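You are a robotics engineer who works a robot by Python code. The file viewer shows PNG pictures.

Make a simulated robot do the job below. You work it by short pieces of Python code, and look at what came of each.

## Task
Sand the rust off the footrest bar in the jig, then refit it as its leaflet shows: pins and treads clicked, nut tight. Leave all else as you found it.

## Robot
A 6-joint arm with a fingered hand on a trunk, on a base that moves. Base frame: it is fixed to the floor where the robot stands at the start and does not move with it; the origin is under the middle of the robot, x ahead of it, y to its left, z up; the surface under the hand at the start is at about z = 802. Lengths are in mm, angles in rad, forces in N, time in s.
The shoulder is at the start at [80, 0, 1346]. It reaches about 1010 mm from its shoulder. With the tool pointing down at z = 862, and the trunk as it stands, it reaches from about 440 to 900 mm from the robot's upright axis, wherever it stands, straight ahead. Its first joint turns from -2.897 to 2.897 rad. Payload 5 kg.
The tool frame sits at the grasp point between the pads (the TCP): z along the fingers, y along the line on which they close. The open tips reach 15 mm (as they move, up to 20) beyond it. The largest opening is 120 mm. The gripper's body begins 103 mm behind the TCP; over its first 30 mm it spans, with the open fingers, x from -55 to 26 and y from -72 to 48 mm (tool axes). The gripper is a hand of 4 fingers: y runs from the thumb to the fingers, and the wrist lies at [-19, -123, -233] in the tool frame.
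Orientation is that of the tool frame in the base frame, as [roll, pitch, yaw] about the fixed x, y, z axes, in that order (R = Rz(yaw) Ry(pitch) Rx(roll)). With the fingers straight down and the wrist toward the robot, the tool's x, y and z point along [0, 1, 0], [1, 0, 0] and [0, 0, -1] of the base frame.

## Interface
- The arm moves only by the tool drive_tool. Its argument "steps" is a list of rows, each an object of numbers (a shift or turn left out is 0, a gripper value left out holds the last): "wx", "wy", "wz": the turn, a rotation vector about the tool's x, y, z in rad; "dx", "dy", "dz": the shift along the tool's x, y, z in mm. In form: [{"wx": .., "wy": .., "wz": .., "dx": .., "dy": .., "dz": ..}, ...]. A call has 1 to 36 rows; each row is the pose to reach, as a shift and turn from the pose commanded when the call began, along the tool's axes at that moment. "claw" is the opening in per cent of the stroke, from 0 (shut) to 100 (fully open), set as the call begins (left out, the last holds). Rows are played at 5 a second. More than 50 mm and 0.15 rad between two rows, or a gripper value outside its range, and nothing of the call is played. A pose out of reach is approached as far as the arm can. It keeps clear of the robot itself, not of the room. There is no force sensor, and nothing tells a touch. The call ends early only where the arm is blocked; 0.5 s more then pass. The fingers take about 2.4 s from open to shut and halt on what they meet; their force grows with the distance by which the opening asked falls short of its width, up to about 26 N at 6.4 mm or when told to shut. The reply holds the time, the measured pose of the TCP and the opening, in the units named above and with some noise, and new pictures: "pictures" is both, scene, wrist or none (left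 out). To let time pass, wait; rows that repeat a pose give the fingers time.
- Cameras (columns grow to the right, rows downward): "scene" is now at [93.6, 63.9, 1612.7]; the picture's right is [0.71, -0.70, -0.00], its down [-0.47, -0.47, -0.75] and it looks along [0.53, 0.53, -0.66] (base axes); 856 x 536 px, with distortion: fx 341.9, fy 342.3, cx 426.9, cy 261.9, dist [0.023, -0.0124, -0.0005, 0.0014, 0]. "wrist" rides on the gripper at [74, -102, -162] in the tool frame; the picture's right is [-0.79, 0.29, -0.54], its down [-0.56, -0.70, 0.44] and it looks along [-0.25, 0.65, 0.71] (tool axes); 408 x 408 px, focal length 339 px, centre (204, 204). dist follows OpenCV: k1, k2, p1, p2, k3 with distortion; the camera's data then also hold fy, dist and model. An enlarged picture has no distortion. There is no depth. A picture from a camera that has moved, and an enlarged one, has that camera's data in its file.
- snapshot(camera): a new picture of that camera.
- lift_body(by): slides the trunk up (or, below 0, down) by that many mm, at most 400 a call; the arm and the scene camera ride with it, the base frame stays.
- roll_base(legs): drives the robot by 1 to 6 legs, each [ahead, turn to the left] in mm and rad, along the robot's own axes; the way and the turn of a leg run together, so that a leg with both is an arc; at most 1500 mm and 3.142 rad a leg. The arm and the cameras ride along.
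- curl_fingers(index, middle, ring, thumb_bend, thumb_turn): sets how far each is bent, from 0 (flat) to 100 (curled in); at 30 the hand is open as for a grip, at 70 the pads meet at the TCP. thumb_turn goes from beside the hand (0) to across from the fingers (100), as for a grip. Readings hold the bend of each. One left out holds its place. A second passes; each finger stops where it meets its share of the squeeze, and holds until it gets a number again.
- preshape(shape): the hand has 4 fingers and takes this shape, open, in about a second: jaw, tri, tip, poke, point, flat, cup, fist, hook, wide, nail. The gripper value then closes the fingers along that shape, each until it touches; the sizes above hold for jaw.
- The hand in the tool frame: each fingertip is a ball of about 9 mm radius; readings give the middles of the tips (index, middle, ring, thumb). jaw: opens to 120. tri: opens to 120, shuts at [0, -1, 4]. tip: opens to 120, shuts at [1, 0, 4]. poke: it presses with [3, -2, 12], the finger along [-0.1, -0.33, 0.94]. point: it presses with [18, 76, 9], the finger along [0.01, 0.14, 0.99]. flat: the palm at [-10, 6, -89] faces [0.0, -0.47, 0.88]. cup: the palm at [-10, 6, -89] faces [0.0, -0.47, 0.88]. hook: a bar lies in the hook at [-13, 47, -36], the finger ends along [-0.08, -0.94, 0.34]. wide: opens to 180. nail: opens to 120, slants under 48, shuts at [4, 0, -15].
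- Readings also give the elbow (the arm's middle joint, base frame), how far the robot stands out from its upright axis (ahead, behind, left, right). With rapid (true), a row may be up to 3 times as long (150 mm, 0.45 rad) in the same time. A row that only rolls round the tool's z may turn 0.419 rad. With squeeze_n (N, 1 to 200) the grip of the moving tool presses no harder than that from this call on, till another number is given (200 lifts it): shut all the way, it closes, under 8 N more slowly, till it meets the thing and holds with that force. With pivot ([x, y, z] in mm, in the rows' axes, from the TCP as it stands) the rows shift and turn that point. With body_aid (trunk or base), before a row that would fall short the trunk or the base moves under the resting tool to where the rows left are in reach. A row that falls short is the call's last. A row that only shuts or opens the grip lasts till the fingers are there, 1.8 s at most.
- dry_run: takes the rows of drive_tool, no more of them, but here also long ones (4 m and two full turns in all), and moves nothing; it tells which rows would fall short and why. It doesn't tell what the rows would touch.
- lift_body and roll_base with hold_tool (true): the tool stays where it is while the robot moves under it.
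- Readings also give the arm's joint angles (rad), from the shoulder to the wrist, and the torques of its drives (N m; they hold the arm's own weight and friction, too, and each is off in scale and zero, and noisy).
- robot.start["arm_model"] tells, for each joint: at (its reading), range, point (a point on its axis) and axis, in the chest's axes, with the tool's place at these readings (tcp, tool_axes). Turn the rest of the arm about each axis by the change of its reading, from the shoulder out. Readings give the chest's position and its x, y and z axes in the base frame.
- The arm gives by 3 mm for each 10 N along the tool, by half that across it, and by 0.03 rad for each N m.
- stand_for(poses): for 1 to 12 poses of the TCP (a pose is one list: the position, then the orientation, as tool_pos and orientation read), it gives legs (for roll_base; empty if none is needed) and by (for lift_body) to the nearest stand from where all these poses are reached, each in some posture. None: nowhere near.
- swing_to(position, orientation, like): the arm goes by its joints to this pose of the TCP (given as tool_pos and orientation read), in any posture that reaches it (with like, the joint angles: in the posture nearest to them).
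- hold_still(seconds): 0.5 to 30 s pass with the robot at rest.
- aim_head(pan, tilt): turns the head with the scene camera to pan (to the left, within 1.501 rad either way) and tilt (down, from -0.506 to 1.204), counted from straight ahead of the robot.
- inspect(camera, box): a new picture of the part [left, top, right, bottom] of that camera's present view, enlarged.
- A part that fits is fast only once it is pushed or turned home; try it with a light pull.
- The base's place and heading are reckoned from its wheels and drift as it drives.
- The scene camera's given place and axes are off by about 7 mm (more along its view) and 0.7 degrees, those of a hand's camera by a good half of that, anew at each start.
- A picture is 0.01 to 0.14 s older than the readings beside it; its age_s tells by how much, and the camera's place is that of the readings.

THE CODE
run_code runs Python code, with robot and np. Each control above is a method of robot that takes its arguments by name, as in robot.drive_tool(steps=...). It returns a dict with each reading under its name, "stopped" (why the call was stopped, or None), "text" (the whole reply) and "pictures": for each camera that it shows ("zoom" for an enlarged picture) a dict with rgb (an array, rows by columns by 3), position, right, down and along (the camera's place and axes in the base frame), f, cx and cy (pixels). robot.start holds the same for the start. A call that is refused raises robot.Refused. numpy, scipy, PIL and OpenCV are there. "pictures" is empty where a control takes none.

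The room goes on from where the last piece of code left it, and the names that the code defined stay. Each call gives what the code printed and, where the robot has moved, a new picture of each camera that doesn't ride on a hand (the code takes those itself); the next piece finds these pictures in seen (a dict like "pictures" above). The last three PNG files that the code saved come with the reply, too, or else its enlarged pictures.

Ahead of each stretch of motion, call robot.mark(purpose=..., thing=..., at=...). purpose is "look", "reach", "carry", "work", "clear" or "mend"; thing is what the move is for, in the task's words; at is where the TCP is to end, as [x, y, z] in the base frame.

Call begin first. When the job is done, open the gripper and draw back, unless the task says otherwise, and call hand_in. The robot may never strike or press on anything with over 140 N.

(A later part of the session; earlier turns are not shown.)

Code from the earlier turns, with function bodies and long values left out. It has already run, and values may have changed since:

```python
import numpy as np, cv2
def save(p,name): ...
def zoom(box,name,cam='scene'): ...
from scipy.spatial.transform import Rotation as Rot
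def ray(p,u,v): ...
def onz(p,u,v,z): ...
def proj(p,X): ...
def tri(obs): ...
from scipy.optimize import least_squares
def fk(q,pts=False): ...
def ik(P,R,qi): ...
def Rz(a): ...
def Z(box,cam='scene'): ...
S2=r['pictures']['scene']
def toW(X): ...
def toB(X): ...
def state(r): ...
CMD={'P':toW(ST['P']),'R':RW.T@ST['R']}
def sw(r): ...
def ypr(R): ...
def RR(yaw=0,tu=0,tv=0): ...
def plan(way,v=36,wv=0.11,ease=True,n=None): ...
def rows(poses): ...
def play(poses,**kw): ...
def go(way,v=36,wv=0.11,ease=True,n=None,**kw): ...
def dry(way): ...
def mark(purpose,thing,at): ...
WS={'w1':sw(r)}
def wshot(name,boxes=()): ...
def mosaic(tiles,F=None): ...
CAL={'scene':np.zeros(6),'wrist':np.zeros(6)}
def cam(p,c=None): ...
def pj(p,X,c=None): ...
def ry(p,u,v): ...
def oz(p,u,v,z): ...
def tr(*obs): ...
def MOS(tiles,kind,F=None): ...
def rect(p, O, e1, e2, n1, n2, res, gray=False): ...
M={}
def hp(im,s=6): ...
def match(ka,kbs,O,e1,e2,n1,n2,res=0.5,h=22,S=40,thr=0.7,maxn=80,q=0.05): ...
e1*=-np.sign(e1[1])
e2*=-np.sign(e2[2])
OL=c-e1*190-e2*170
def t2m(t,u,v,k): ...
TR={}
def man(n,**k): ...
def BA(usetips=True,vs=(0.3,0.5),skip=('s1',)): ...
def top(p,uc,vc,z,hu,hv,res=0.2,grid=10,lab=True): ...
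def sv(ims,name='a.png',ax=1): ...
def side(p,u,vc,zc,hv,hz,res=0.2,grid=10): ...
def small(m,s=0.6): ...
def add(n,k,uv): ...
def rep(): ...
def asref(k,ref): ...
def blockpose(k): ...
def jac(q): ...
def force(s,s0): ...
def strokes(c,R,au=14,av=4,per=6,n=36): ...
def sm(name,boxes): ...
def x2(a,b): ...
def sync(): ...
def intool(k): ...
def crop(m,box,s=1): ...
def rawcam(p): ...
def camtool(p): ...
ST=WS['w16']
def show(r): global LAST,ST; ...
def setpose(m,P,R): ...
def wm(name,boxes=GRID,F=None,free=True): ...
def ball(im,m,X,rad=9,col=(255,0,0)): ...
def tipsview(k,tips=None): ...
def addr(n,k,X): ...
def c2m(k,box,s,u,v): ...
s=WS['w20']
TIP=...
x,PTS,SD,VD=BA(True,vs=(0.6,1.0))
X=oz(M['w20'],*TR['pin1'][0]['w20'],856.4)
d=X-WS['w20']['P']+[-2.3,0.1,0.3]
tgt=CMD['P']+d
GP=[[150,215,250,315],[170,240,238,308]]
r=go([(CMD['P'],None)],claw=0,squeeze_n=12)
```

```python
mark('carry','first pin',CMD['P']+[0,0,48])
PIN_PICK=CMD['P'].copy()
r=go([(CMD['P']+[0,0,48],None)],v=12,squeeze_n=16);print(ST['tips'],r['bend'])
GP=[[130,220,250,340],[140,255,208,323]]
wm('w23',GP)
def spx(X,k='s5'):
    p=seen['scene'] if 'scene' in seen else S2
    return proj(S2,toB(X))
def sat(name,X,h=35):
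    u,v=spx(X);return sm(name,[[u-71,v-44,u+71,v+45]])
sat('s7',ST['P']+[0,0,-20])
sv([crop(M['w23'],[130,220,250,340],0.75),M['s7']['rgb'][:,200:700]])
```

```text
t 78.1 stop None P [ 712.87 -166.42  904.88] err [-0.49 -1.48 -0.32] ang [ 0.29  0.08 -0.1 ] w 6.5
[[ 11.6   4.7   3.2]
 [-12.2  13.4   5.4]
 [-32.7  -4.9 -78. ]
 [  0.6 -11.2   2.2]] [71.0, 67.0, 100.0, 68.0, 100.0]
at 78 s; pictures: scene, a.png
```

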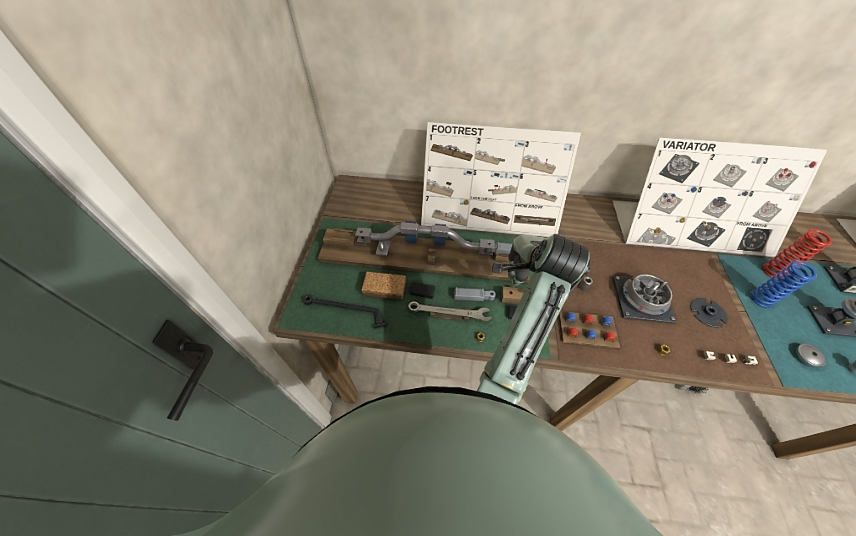

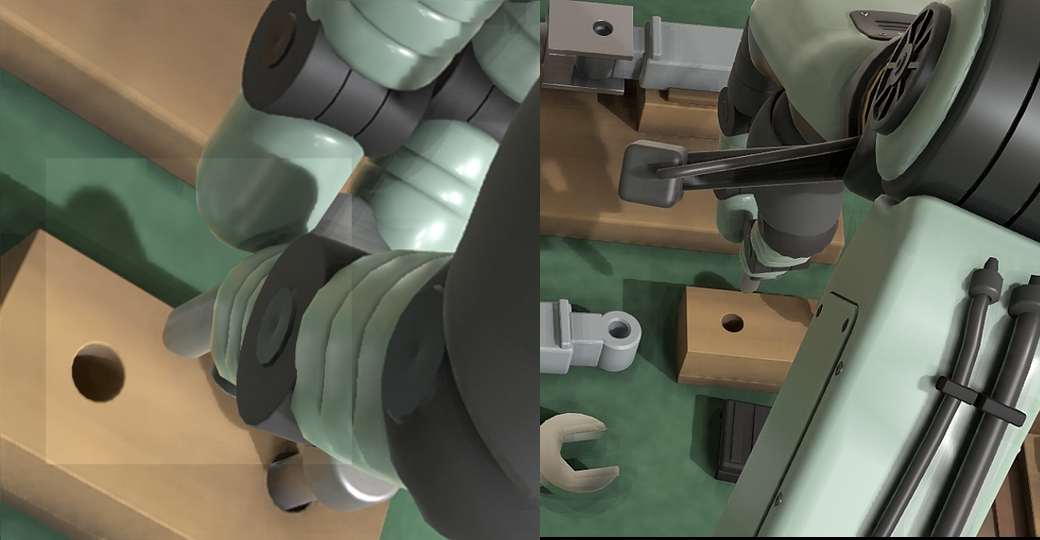

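```python
Xt,e=tr((M['w23'],*c2m('w23',[130,220],0.75,185,335)),(M['s7'],749-540+200,286))
print(Xt,e,'tool',ST['R'].T@(Xt-WS['w23']['P']))
R1=RR(-55)
print(dry([([845,-102,926],R1),([845,-102,880],R1)]))
mark('carry','first pin',[845,-102,926])
r=go([([740,-152,926],RR(-12)),([825,-108,934],RR(-50)),([845,-100,926],R1)],v=30,wv=0.11);print(ST['tips'])
wm('w24',GP)
sat('s8',[845,-102,890])
sv([crop(M['w24'],[130,220,250,340],0.75),M['s8']['rgb'][:,200:700]])
```

```text
[ 713.25 -166.37  863.82] [0.64, 0.64] tool [-1.04  0.14 41.25]
every row is in reach
fingertips at the last pose, as now bent (base frame): [[861.0, 53.0, 877.0], [851.0, 30.0, 875.0], [823.0, 29.0, 958.0], [842.0, 57.0, 878.0]]
t 81.2 stop None P [846.2  -99.16 925.82] err [ 1.2   0.84 -0.18] ang [ -0.01   0.08 -54.87] w 5.9
[[ 11.2   5.1   3.6]
 [-10.   14.6   5.5]
 [-32.7  -4.9 -78. ]
 [  0.7 -10.6   2.5]]
at 81 s; pictures: scene, a.png
```

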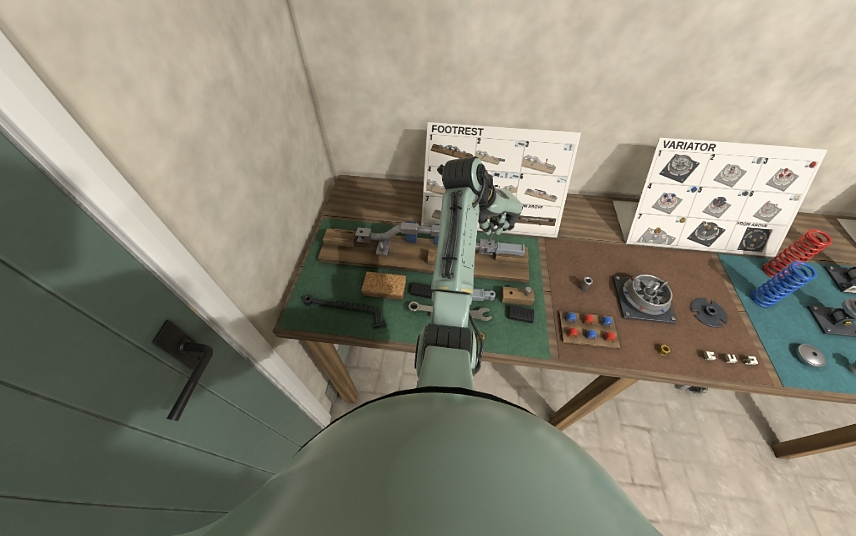

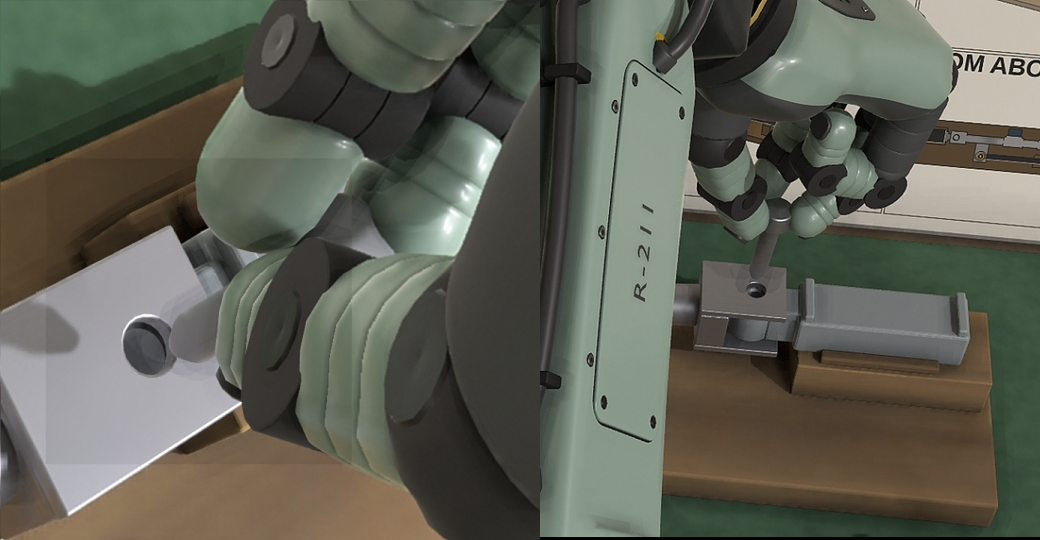

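```python
def big(m,X,half,s,ov=None):
    u,v=pj(m,np.array(X,float));x0,y0=int(u-half),int(v-half)
    A=np.array([[s,0,(0.5-x0)*s-0.5],[0,s,(0.5-y0)*s-0.5]],float)
    n=int(2*half*s)
    d=dict(m);d['rgb']=cv2.warpAffine(m['rgb'],A,(n,n),flags=cv2.INTER_CUBIC);d['mask']=np.ones((n,n),np.uint8)
    d['f']=m['f']*s;d['cx']=m['cx']*s+A[0,2];d['cy']=m['cy']*s+A[1,2]
    return d
def gam(im,g=0.75): return (255*(im/255.)**g).astype(np.uint8)
Bs=big(M['s8'],[845,-102,895],62,5);Bw=big(M['w24'],[845,-102,885],124,2.5)
sv([gam(Bs['rgb']),Bw['rgb']])
```

```text
at 81 s; pictures: a.png
```

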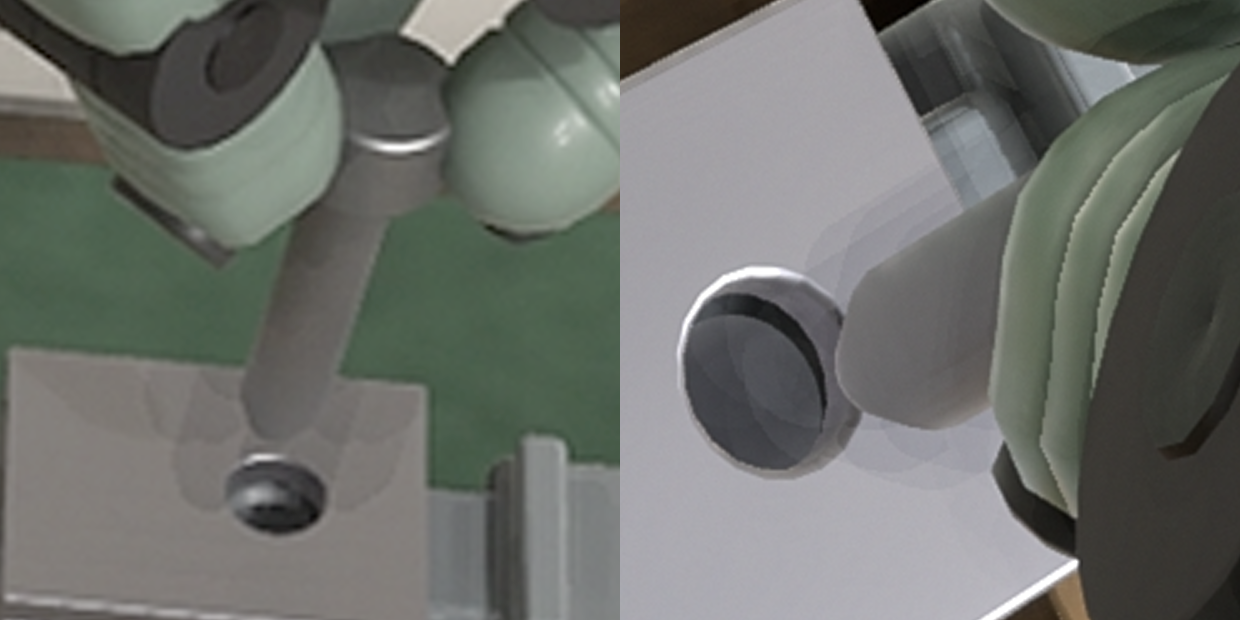

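```python
HR=np.array([845,-102.2,869.0]);HL=np.array([843.6,262.2,868.6])
def tie(m,X,uv):
    m=dict(m);d=np.array(uv,float)-pj(m,np.array(X,float));print('tie px',d,'mm',d/m['f']*np.linalg.norm(cam(m)[0]-X));m['cx']+=d[0];m['cy']+=d[1];return m
def fitpin(views,H0,L0=None):
    # views: (m, shank edge pts, tip rim pts, head top rim pts)
    def f(x):
        H=x[:3];a=np.array([x[3],x[4],-1.]);a/=np.linalg.norm(a);T=H+a*x[5];out=[]
        for m,ed,tp,hd in views:
            for uv in ed:
                o,d=ry(m,*uv);n=np.cross(d,a);out.append(abs((H-o)@n)/np.linalg.norm(n)-x[7])
            for C,pts,rad in ((T,tp,x[6]),(H,hd,6.9)):
                for uv in pts:
                    o,d=ry(m,*uv);P=o+d*((C-o)@a)/(d@a);out.append(np.linalg.norm(P-C)-rad)
        out+=[(x[6]-2.6)*0.5,(x[7]-4)*0.5]
        if L0: out.append((x[5]-L0)*0.5)
        return np.array(out)
    s=least_squares(f,np.r_[H0,0,0,L0 or 44,2.6,4]);x=s.x
    a=np.array([x[3],x[4],-1.]);a/=np.linalg.norm(a)
    print('head',x[:3],'tip',x[:3]+a*x[5],'lean deg (u,v)',np.degrees(x[3:5]),'L,rt,r',x[5:],'res',s.fun)
    return x[:3],a,x[5]
vs=tie(Bs,HR,(276,494));vw=tie(Bw,HR,(772-620,372))
o6=np.array([620,0])
H,ax,L=fitpin([(vs,[(292,225),(243,388),(386,222),(333,390),(267,305),(359,305)],[(275,440),(253,430),(300,432)],[(385,35),(440,62),(395,148),(430,138),(340,45)]),
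 (vw,np.array([(872,268),(1035,170),(950,222),(945,430),(990,413)])-o6,np.array([(837,360),(848,400),(846,320)])-o6,[])],ST['P']+[0,0,2])
print('tool frame head',ST['R'].T@(H-ST['P']),'tip',ST['R'].T@(H+ax*L-ST['P']))
```

```text
tie px [ 1.97 -6.1 ] mm [ 0.19 -0.57]
tie px [ -1.95 -23.11] mm [-0.1  -1.15]
head [ 844.38 -103.05  924.8 ] tip [ 842.94 -100.29  881.61] lean deg (u,v) [-1.91  3.67] L,rt,r [43.3   2.64  3.92] res [ 0.05 -0.22 -0.07  0.14  0.   -0.03 -0.11  0.04 -0.15  0.15  0.01 -0.01 -0.4  -0.62  0.08 -0.07 -0.03 -0.1   0.23 -0.03  0.16  0.11  0.02 -0.04]
tool frame head [-3.73  2.14  1.01] tip [-3.31 -0.89 44.21]
at 81 s; pictures: none, as the robot has not moved
```

```python
def align(T,a,goal):
    # new commanded pose that makes axis a vertical and brings point T to goal
    ax_=np.cross(a,[0,0,-1.]);dR=Rot.from_rotvec(ax_/max(np.linalg.norm(ax_),1e-9)*np.arcsin(np.linalg.norm(ax_))).as_matrix()
    P=ST['P'];Pn=np.array(goal,float)+dR@(P-T)
    return CMD['P']+(Pn-P),dR@CMD['R']
P1,R1=align(H+ax*L,ax,HR+[0,0,2.5])
mark('carry','first pin',P1)
r=go([(P1,R1)],v=6,wv=0.04)
wm('w25',GP);sat('s9',[845,-102,890])
Bs=big(M['s9'],[845,-102,888],62,5);Bw=big(M['w25'],[845,-102,875],124,2.5)
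sv([gam(Bs['rgb']),Bw['rgb']])
```

```text
t 82.5 stop None P [845.62 -99.25 915.07] err [ 0.04 -0.16 -0.74] ang [ -0.61  -3.96 -54.95] w 5.8
at 82 s; pictures: scene, a.png
```

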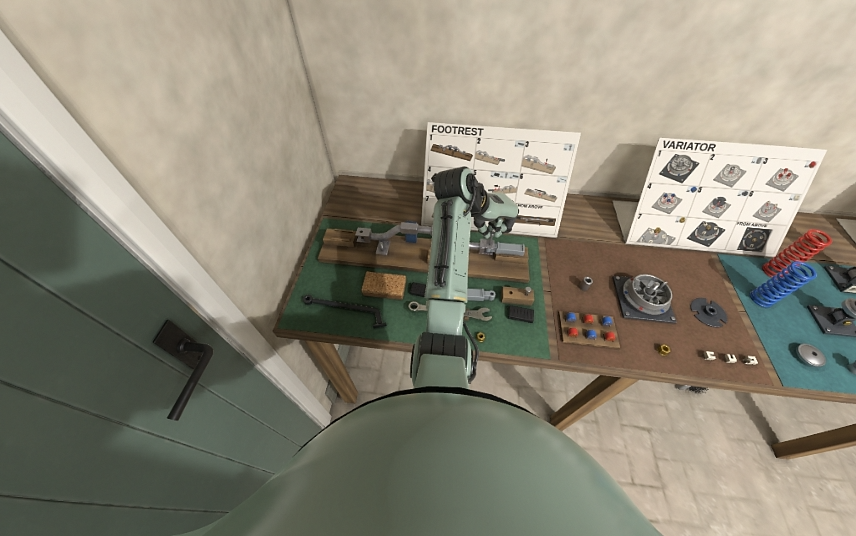

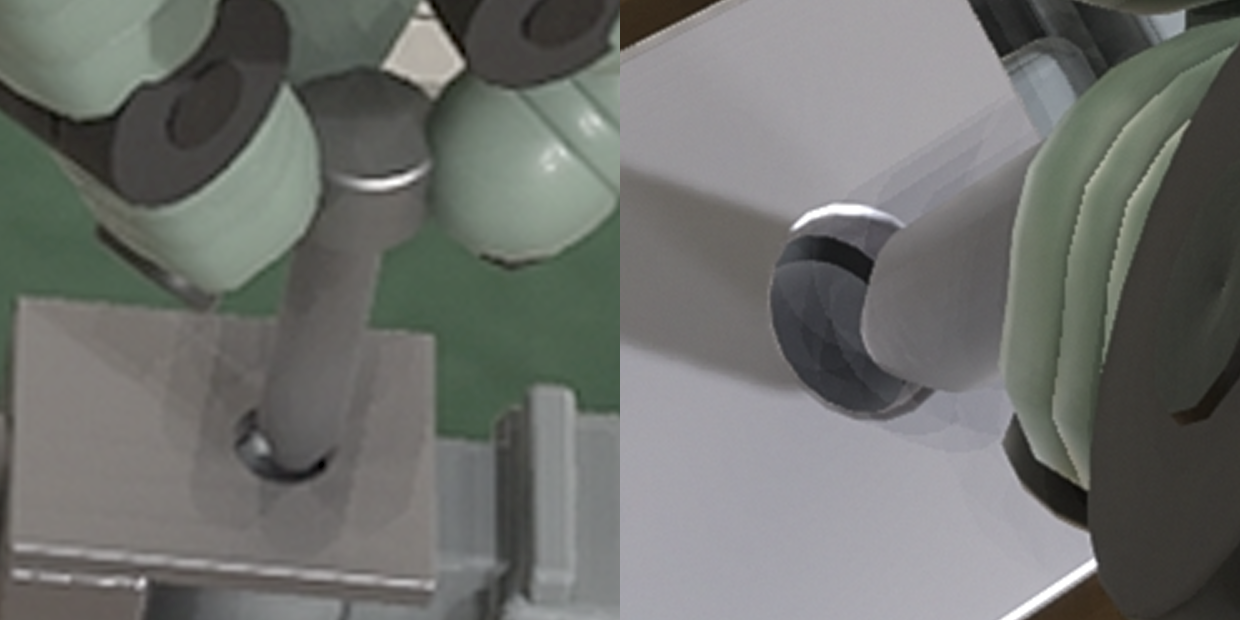

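```python
vs=tie(Bs,HR,(285,445));vw=tie(Bw,HR,(862-620,312))
H,ax,L=fitpin([(vs,[(293,258),(259,410),(383,258),(350,415)],[(295,466),(272,455),(320,457)],[(370,68),(425,100),(375,184),(415,172),(320,80)]),
 (vw,np.array([(897,230),(1045,145),(965,392),(1005,375)])-o6,np.array([(862,322),(873,362),(870,282)])-o6,[])],ST['P']+[0,0,2],43.5)
T=H+ax*L;d=HR-T;d[2]=0;print(d)
d=np.clip(d,-2,2)
FREE=ST;p0=CMD['P']+d
zt=T[2]
mark('work','put the first pin through clevis and peg',p0+[0,0,-(zt-853)])
r=go([(p0+[0,0,-0.5],None),(p0+[0,0,-5],None),(p0+[0,0,-(zt-853)],None)],n=8,ease=False)
print(force(ST,FREE),ST['tips'])
sat('s10',[845,-102,890]);wm('w26',GP,free=False)
sv([gam(big(M['s10'],[845,-102,875],62,4)['rgb']),big(M['w26'],[845,-102,875],165,1.5)['rgb']])
```

```text
tie px [ 0.75 -5.53] mm [ 0.07 -0.52]
tie px [ -5.05 -38.38] mm [-0.24 -1.83]
head [ 843.36 -102.25  914.69] tip [ 843.41 -102.95  871.06] lean deg (u,v) [ 0.06 -0.91] L,rt,r [43.64  2.7   3.93] res [-0.17  0.03  0.14  0.27 -0.06 -0.   -0.17  0.27 -0.31 -0.09 -0.25 -0.37 -0.   -0.21 -0.14  0.06 -0.02  0.23  0.05  0.05 -0.03  0.07]
[1.59 0.75 0.  ]
t 84.5 stop None P [847.24 -97.62 898.99] err [0.06 0.72 1.23] ang [ -0.64  -3.99 -54.89] w 5.9
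[-0.73  0.34 -1.71] [[ 11.2   5.1   3.6]
 [-12.   13.2   4. ]
 [-32.7  -4.9 -78. ]
 [  0.7 -10.6   2.5]]
at 84 s; pictures: scene, a.png
```

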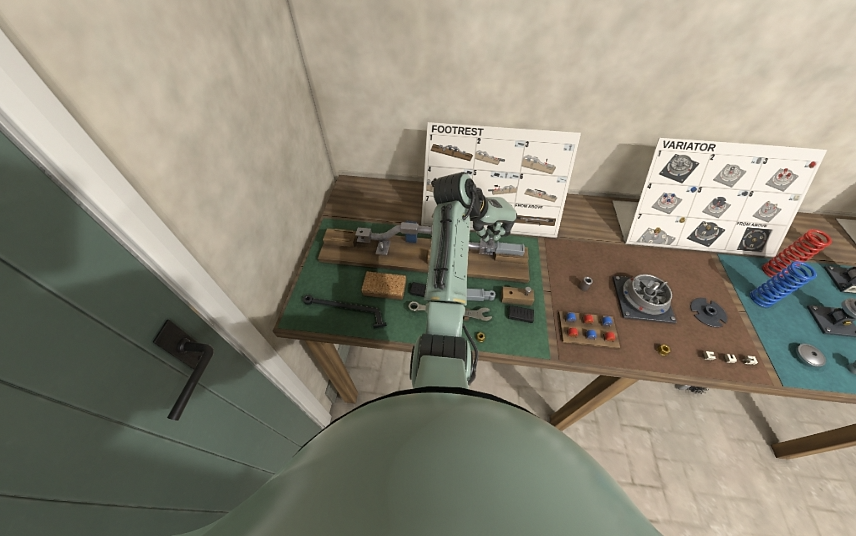

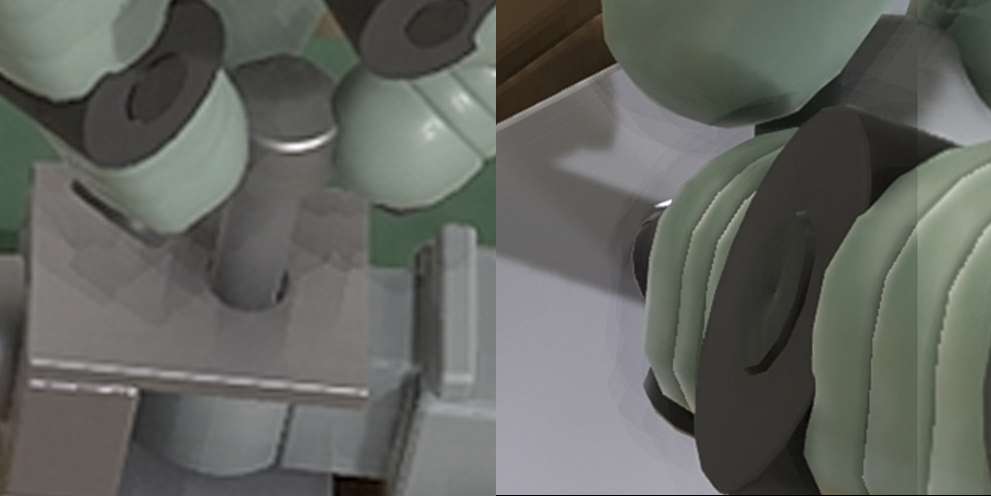

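```python
mark('work','push the first pin down',CMD['P']+[0,0,-14])
r=go([(CMD['P']+[0,0,-14],None)],v=5)
print(force(ST,FREE),ST['tips'])
sat('s11',[845,-102,890])
def ring(m,C,rad,col=(255,0,0),ax=(0,0,1)):
    a=np.cross(ax,[1,0,0.3]);a/=np.linalg.norm(a);b=np.cross(ax,a)
    t=np.linspace(0,2*np.pi,40)[:,None]
    for p in pj(m,np.array(C)+rad*(np.cos(t)*a+np.sin(t)*b)): cv2.circle(m['rgb'],(int(round(p[0])),int(round(p[1]))),1,col,-1)
b=big(M['s11'],[845,-102,865],62,5);b['rgb']=gam(b['rgb']);ring(b,HR+[0,0,10],7);ring(b,HR,7,(0,255,0))
sv(b['rgb'])
```

```text
t 85.7 stop None P [847.78 -98.35 888.95] err [ 0.6  -0.01  5.2 ] ang [ -0.5   -4.2  -54.89] w 6.2
[ 1.36 -0.58 -9.35] [[  9.9   4.4   4.6]
 [-10.6  13.7   4.3]
 [-32.7  -4.9 -78. ]
 [ -0.3 -10.9   2.4]]
at 86 s; pictures: scene, a.png
```

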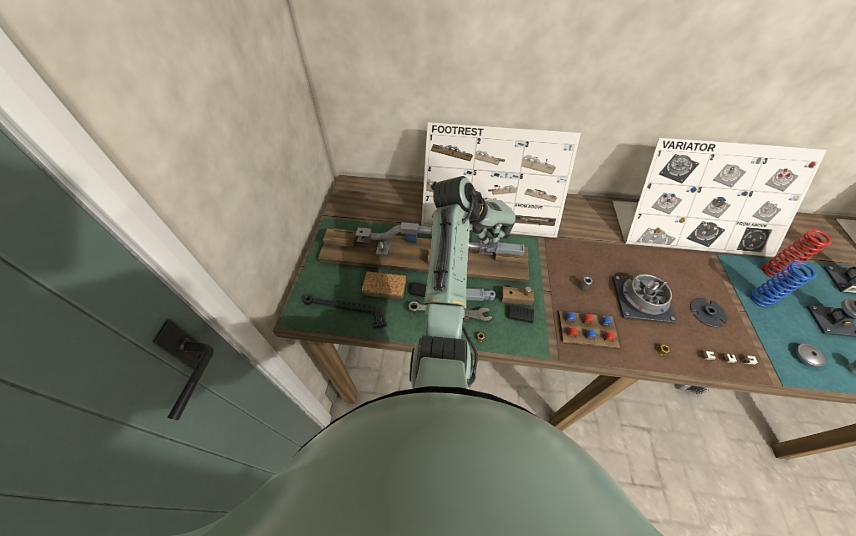

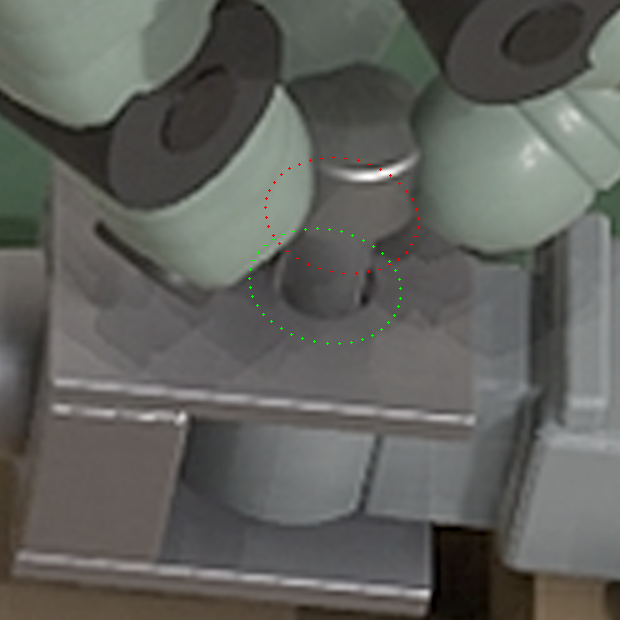

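```python
mark('clear','first pin',[845,-101,910])
p0=CMD['P'].copy();R1=CMD['R']
pp=[(p0+[0,0,4.5],R1),(p0+[0,0,5],R1),(p0+[0,0,5],R1)]
CMD['P']=p0+[0,0,5];pp+=plan([([846,-100,910],RR(-55))],v=10,wv=0.05);CMD['P']=p0
r=play(pp,claw=22,squeeze_n=200)
print(ST['tips'])
sat('s12',[845,-102,890]);wm('w27',GP)
b=big(M['s12'],[845,-102,870],62,5);b['rgb']=gam(b['rgb']);ring(b,HR+[0,0,10],7);ring(b,HR,7,(0,255,0))
sv([b['rgb'],big(M['w27'],[845,-102,880],205,1.5)['rgb']])
```

```text
t 87.4 stop None P [ 845.69 -100.9   910.44] err [-0.31 -0.9   0.44] ang [ -0.03  -0.01 -54.85] w 28.5
[[ 11.2  22.1   5.2]
 [-11.5  22.1   4.6]
 [-32.5  -8.3 -66. ]
 [  1.3 -23.4   3.2]]
at 87 s; pictures: scene, a.png
```

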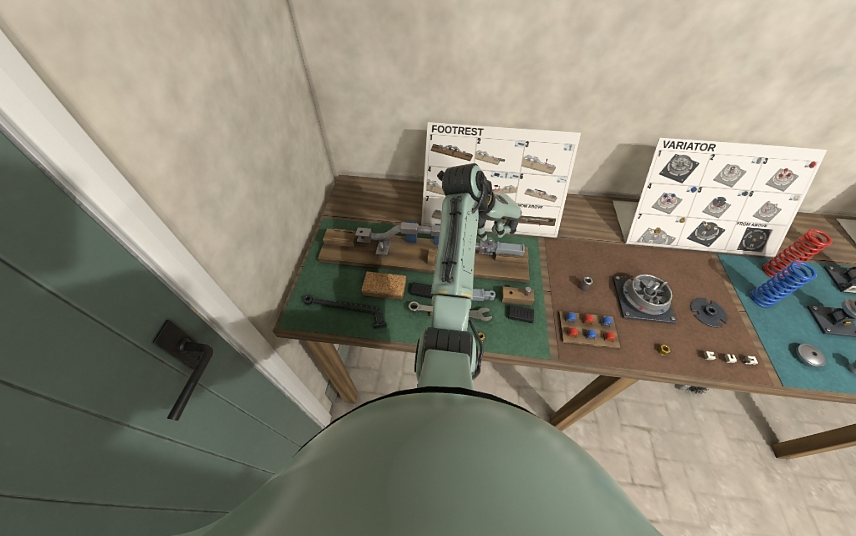

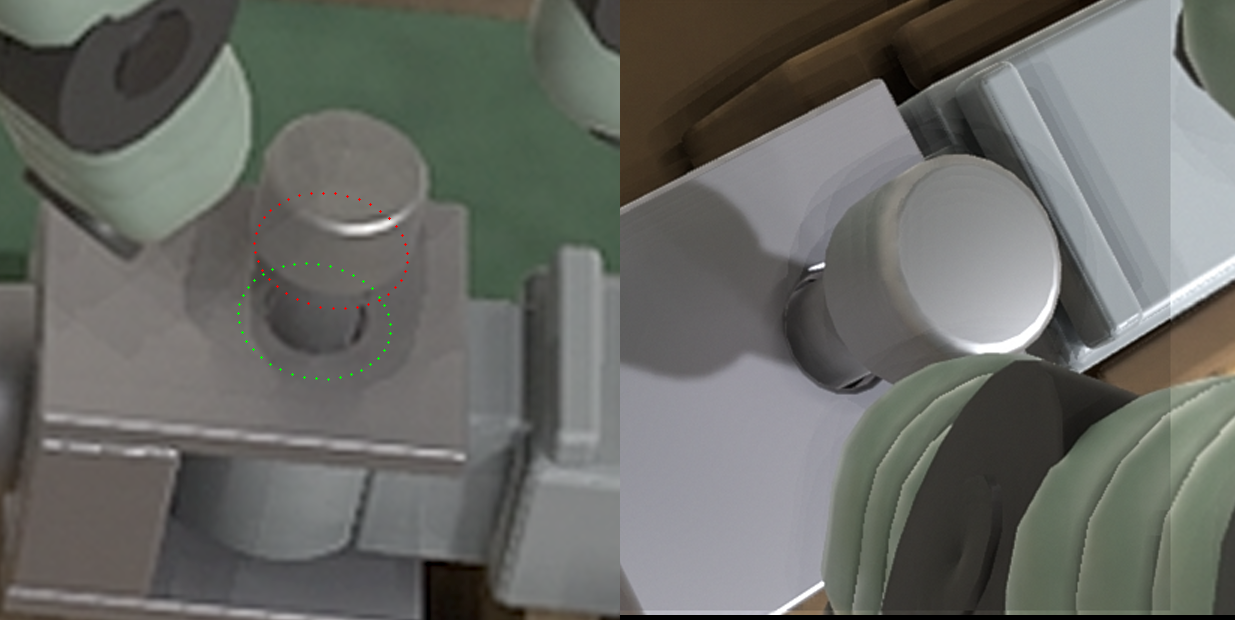

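```python
vs=tie(big(M['s12'],[845,-102,870],62,5),HR,(315,316));vw=tie(big(M['w27'],[845,-102,880],205,1.5),HR,(853-620,329))
print(tr((vs,346,172),(vw,973-620,257)))
b=big(M['w27'],[845,-102,880],205,1.5);vw['rgb']=vw['rgb'].copy();ring(vw,HR,4.7,(0,255,0));ring(vw,HR+[0,0,20.4],7)
sv([vw['rgb'],gam(side(M['s12'],845,-102,865,25,30,0.1))])
```

```text
tie px [ 0.89 -4.67] mm [ 0.08 -0.44]
tie px [ -5.06 -16.39] mm [-0.4  -1.28]
(array([ 845.64, -101.84,  888.24]), [0.27, 0.27])
at 87 s; pictures: a.png
```

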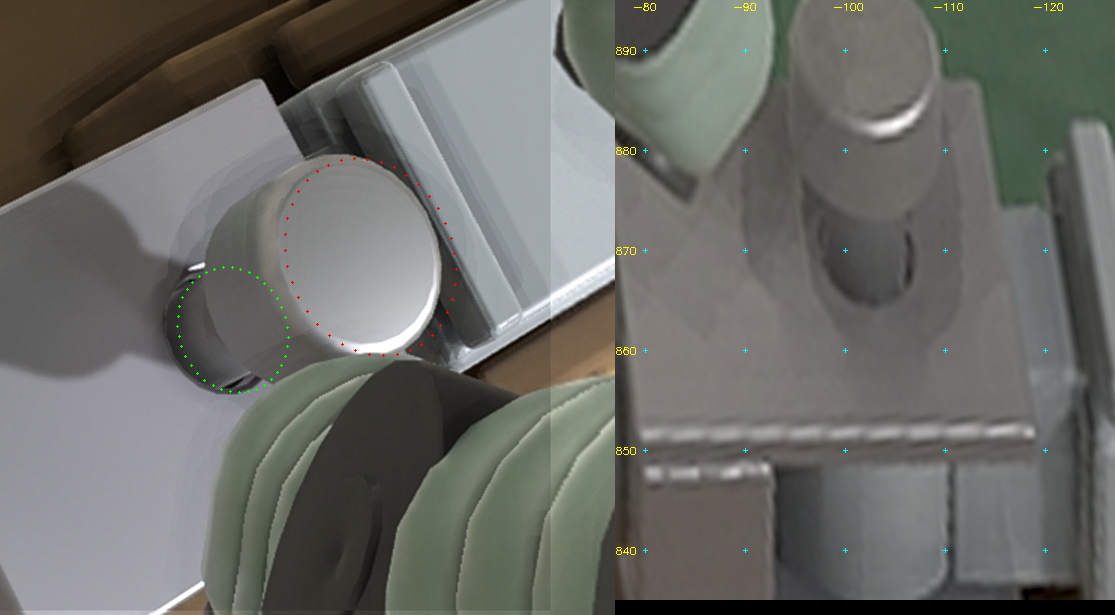

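```python
mark('reach','head of the first pin',[845.3,-101.5,906])
r=go([([845.6,-101.7,907],None)],claw=0,n=4)
print(ST['tips'],r['bend'])
sat('s13',[845,-102,890]);wm('w28',GP)
sv([gam(big(M['s13'],[845,-102,890],62,4)['rgb']),big(tipsview('w28'),[845,-102,895],250,1)['rgb']])
```

```text
t 89.5 stop None P [ 844.97 -102.05  907.44] err [-0.63 -0.35  0.44] ang [ -0.17  -0.01 -54.91] w 0.0
[[ 11.9   4.9   4.6]
 [-11.1   1.6   3.3]
 [-33.1  -7.5 -72.9]
 [  2.1  -2.9   3. ]] [70.0, 72.0, 100.0, 72.0, 100.0]
at 90 s; pictures: scene, a.png
```

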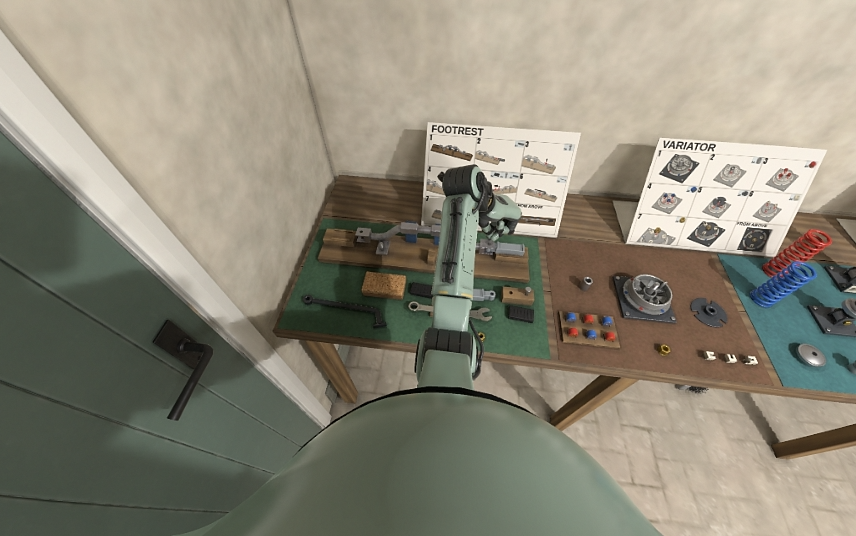

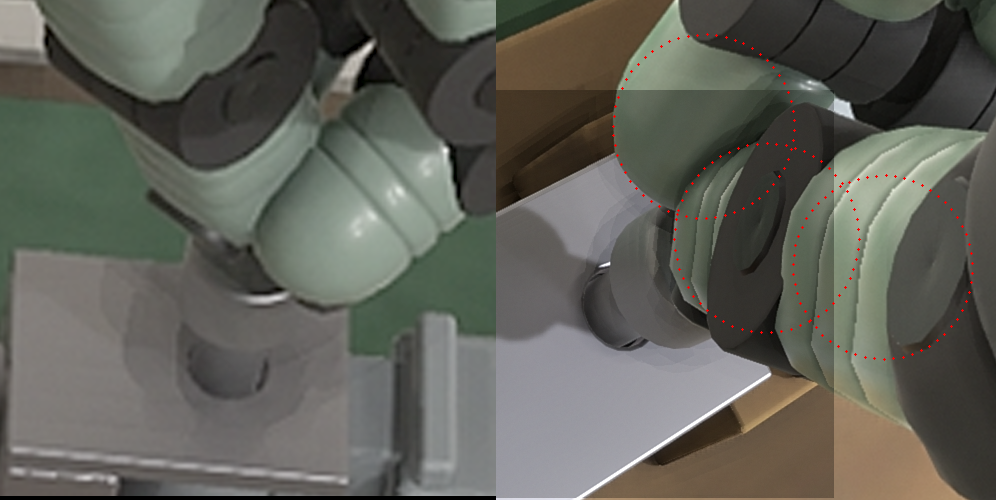

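```python
FREE=ST
mark('work','press the first pin till it clicks',[845.4,-103.4,890])
r=go([([845.5,-103.4,902],None),([845.5,-103.4,890],None)],v=4)
print(force(ST,FREE),ST['tips'])
sat('s14',[845,-102,890])
b=big(M['s14'],[845,-102,870],62,4);b['rgb']=gam(b['rgb']);ring(b,HR+[0,0,10],7);ring(b,HR,7,(0,255,0))
sv(b['rgb'])
```

```text
t 91.6 stop None P [ 846.05 -103.7   892.72] err [ 0.55 -0.3   2.72] ang [ -0.03  -0.06 -54.83] w 0.0
[ 1.49 -0.49 -6.61] [[ 10.8   5.9   5. ]
 [-11.1   1.6   3.3]
 [-32.8  -4.7 -78. ]
 [  0.8  -2.2   1.5]]
at 92 s; pictures: scene, a.png
```

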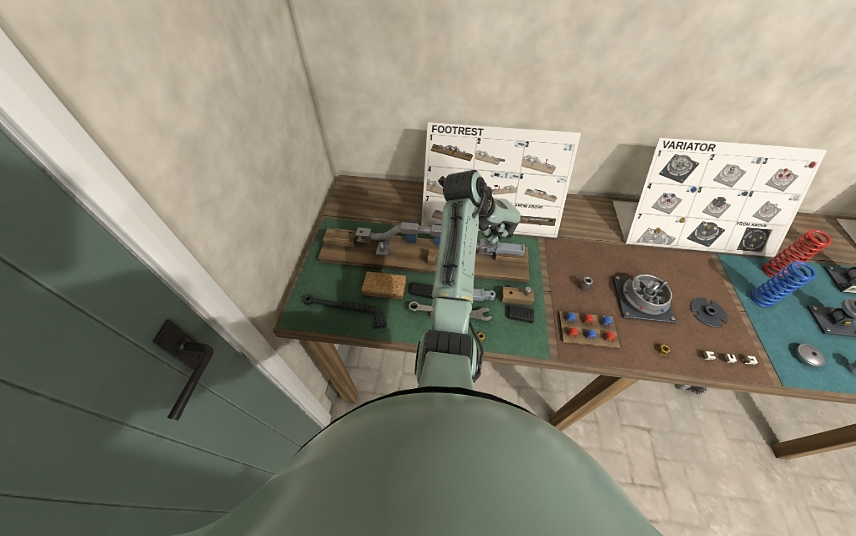

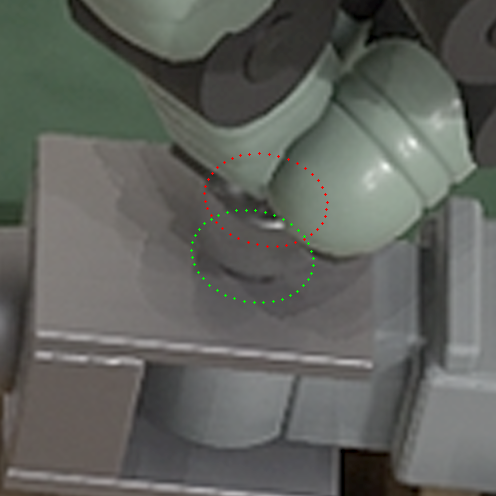

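```python
mark('work','press the first pin till it clicks',[845.4,-103.4,888])
r=go([([845.5,-103.4,881],None)],v=4)
print(force(ST,FREE),ST['tips'])
sat('s15',[845,-102,890])
b=big(M['s15'],[845,-102,870],62,4);b['rgb']=gam(b['rgb']);ring(b,HR+[0,0,10],7);ring(b,HR,7,(0,255,0))
sv(b['rgb'])
```

```text
t 92.6 stop None P [ 845.59 -102.76  889.18] err [0.09 0.64 8.18] ang [  0.13  -0.2  -54.89] w 0.0
[  3.69  -0.66 -14.87] [[ 10.8   5.9   5. ]
 [-11.1   1.6   3.3]
 [-32.8  -4.7 -78. ]
 [  1.2  -1.9   0.5]]
at 93 s; pictures: scene, a.png
```

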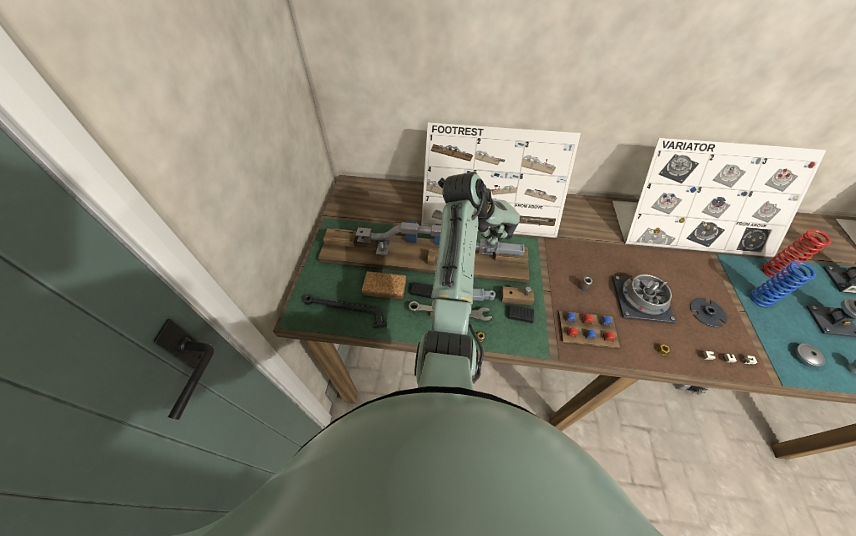

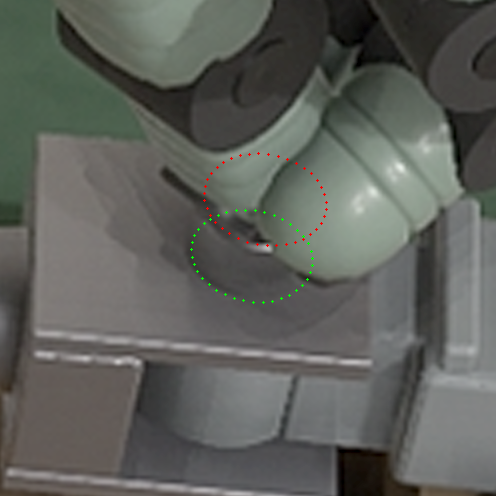

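```python
r=go([([845.5,-103.4,876.5],None)],v=4)
print(force(ST,FREE),ST['tips'])
sat('s16',[845,-102,890])
b0=big(M['s16'],[845,-102,870],62,4);b0['rgb']=gam(b0['rgb'])
mark('clear','first pin',[845.5,-102,903])
r=go([([845.5,-103,895],None),([845.5,-102,903],None)],v=10,n=4)
r=go([(CMD['P'],None)],claw=24)
sat('s17',[845,-102,890]);wm('w29',GP)
b=big(M['s17'],[845,-102,870],62,4);b['rgb']=gam(b['rgb'])
sv([b0['rgb'],b['rgb'],big(M['w29'],[845,-102,872],250,1)['rgb']])
```

```text
t 93.4 stop None P [ 845.61 -102.15  889.27] err [ 0.11  1.25 12.77] ang [  0.34  -0.38 -54.8 ] w 0.0
[  5.1   -1.33 -23.17] [[ 10.8   5.9   5. ]
 [-11.1   1.6   3.3]
 [-32.8  -4.7 -78. ]
 [  1.2  -1.9   0.5]]
t 94.5 stop None P [ 846.34 -102.54  902.44] err [ 0.84 -0.54 -0.56] ang [ -0.1   -0.   -54.98] w 0.0
t 95.7 stop None P [ 846.3  -102.55  902.51] err [ 0.8  -0.55 -0.49] ang [ -0.15  -0.01 -54.96] w 28.7
at 96 s; pictures: scene, a.png
```

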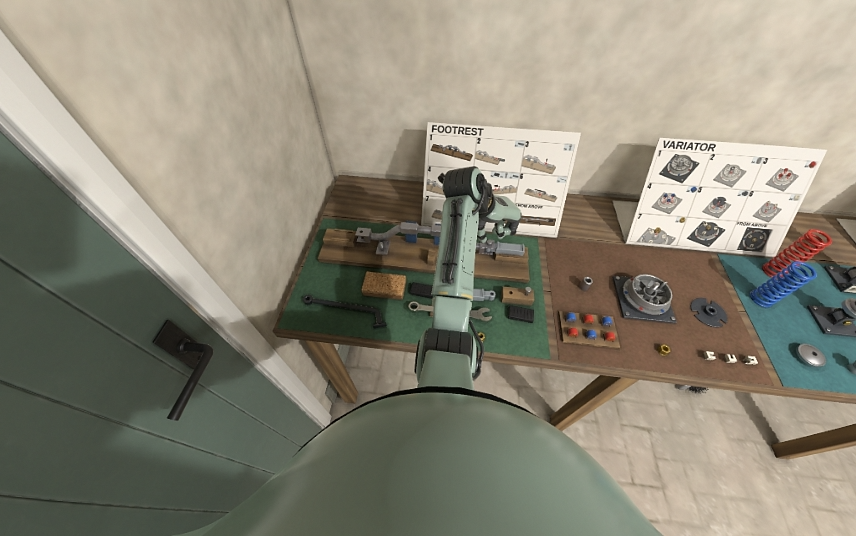

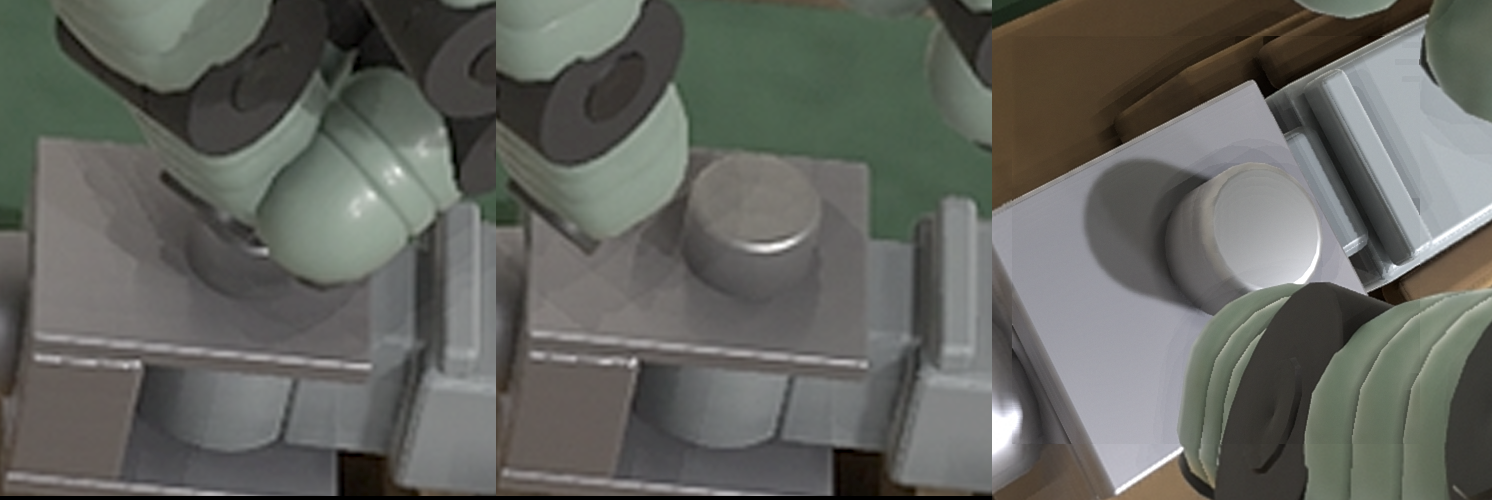

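```python
sv([top(M[k],660,-192,817,28,42,0.17) for k in ('s5','w1','w20')],'a.png')
sat('s18',[845,-160,860])
sv([top(M['s18'],845,-152,863.8,25,62,0.14),top(M['w29'],845,-120,863.8,25,30,0.14)],'b.png')
```

```text
at 96 s; pictures: a.png, b.png
```

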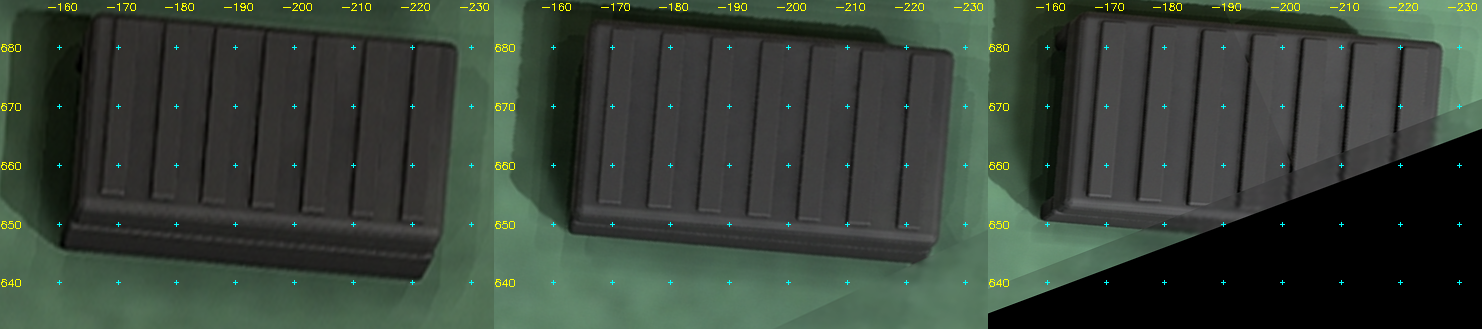

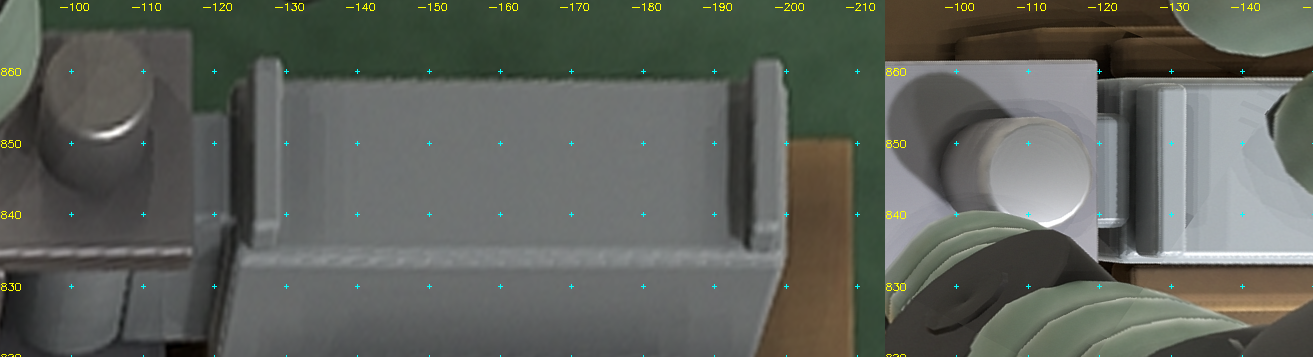

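```python
def onv(m,u,v,val):
    o,d=ry(m,u,v);return o+d*(val-o[1])/d[1]
m=intool('w14')
for n,uv,xv in (('thumb dip',(392,728),10),('thumb mid',(480,712),12),('index dip',(446,441),21),('index pip',(513,360),22)):
    print(n,onv(m,*((np.array(uv)+.5)/.7-.5),xv))
print(WS['w14']['tips'])
sv([top(M['s5'],690,-185,803.8,60,60,0.25),top(M['s3'],680,60,817,60,70,0.25)],'a.png')
sv([top(M['w2'],690,60,817,45,60,0.2),top(M['w4'],690,80,817,45,40,0.2)],'b.png')
```

```text
thumb dip [-42.59  10.    15.73]
thumb mid [-47.61  12.    53.16]
index dip [41.3  21.    7.69]
index pip [53.93 22.   36.11]
[[ 11.4  30.3   5.1]
 [-11.1  31.    4.9]
 [-34.   -9.7 -65.5]
 [ -0.5 -32.1   3.9]]
at 96 s; pictures: a.png, b.png
```

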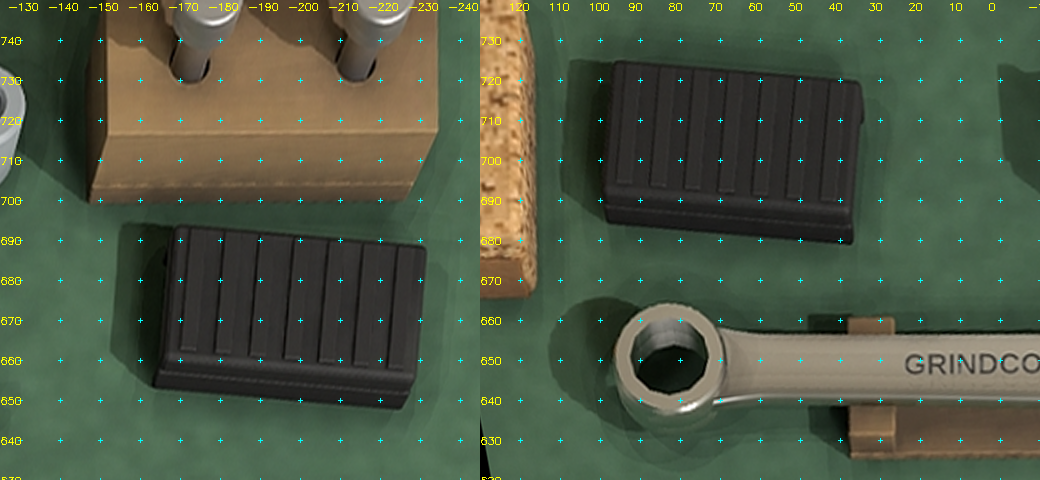

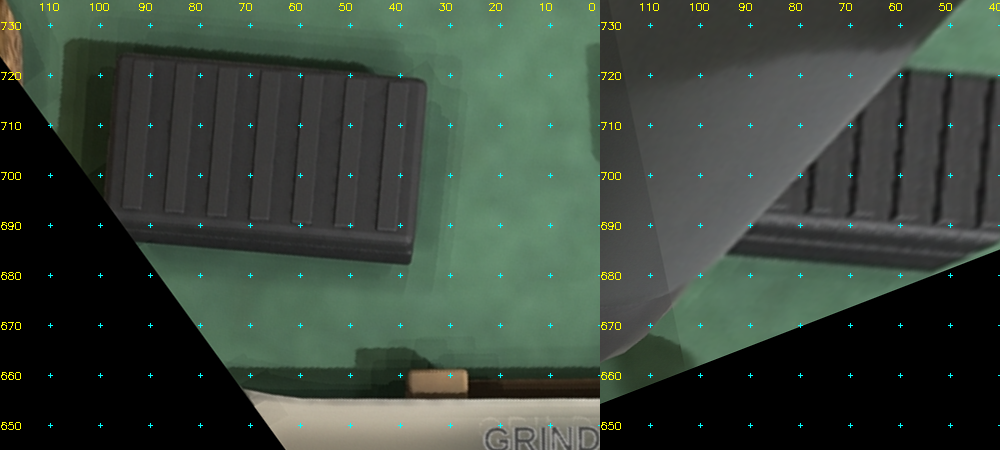

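```python
mark('reach','first tread',[706,62,848])
r=go([([815,-85,910],RR(-45)),([735,30,892],RR(-12)),([706,62,848],RR(-4.2))],v=36,claw=36)
wm('w30',[[x,y,x+130,y+130] for y in (160,275) for x in (40,150)])
sv([top(M['w30'],690,66,817,45,48,0.15),crop(M['w30'],[40,160,280,405],0.75)],'a.png')
```

```text
t 98.7 stop None P [705.26  60.97 848.01] err [-0.74 -1.03  0.01] ang [-0.19 -0.26 -4.2 ] w 41.9
at 99 s; pictures: scene, a.png
```

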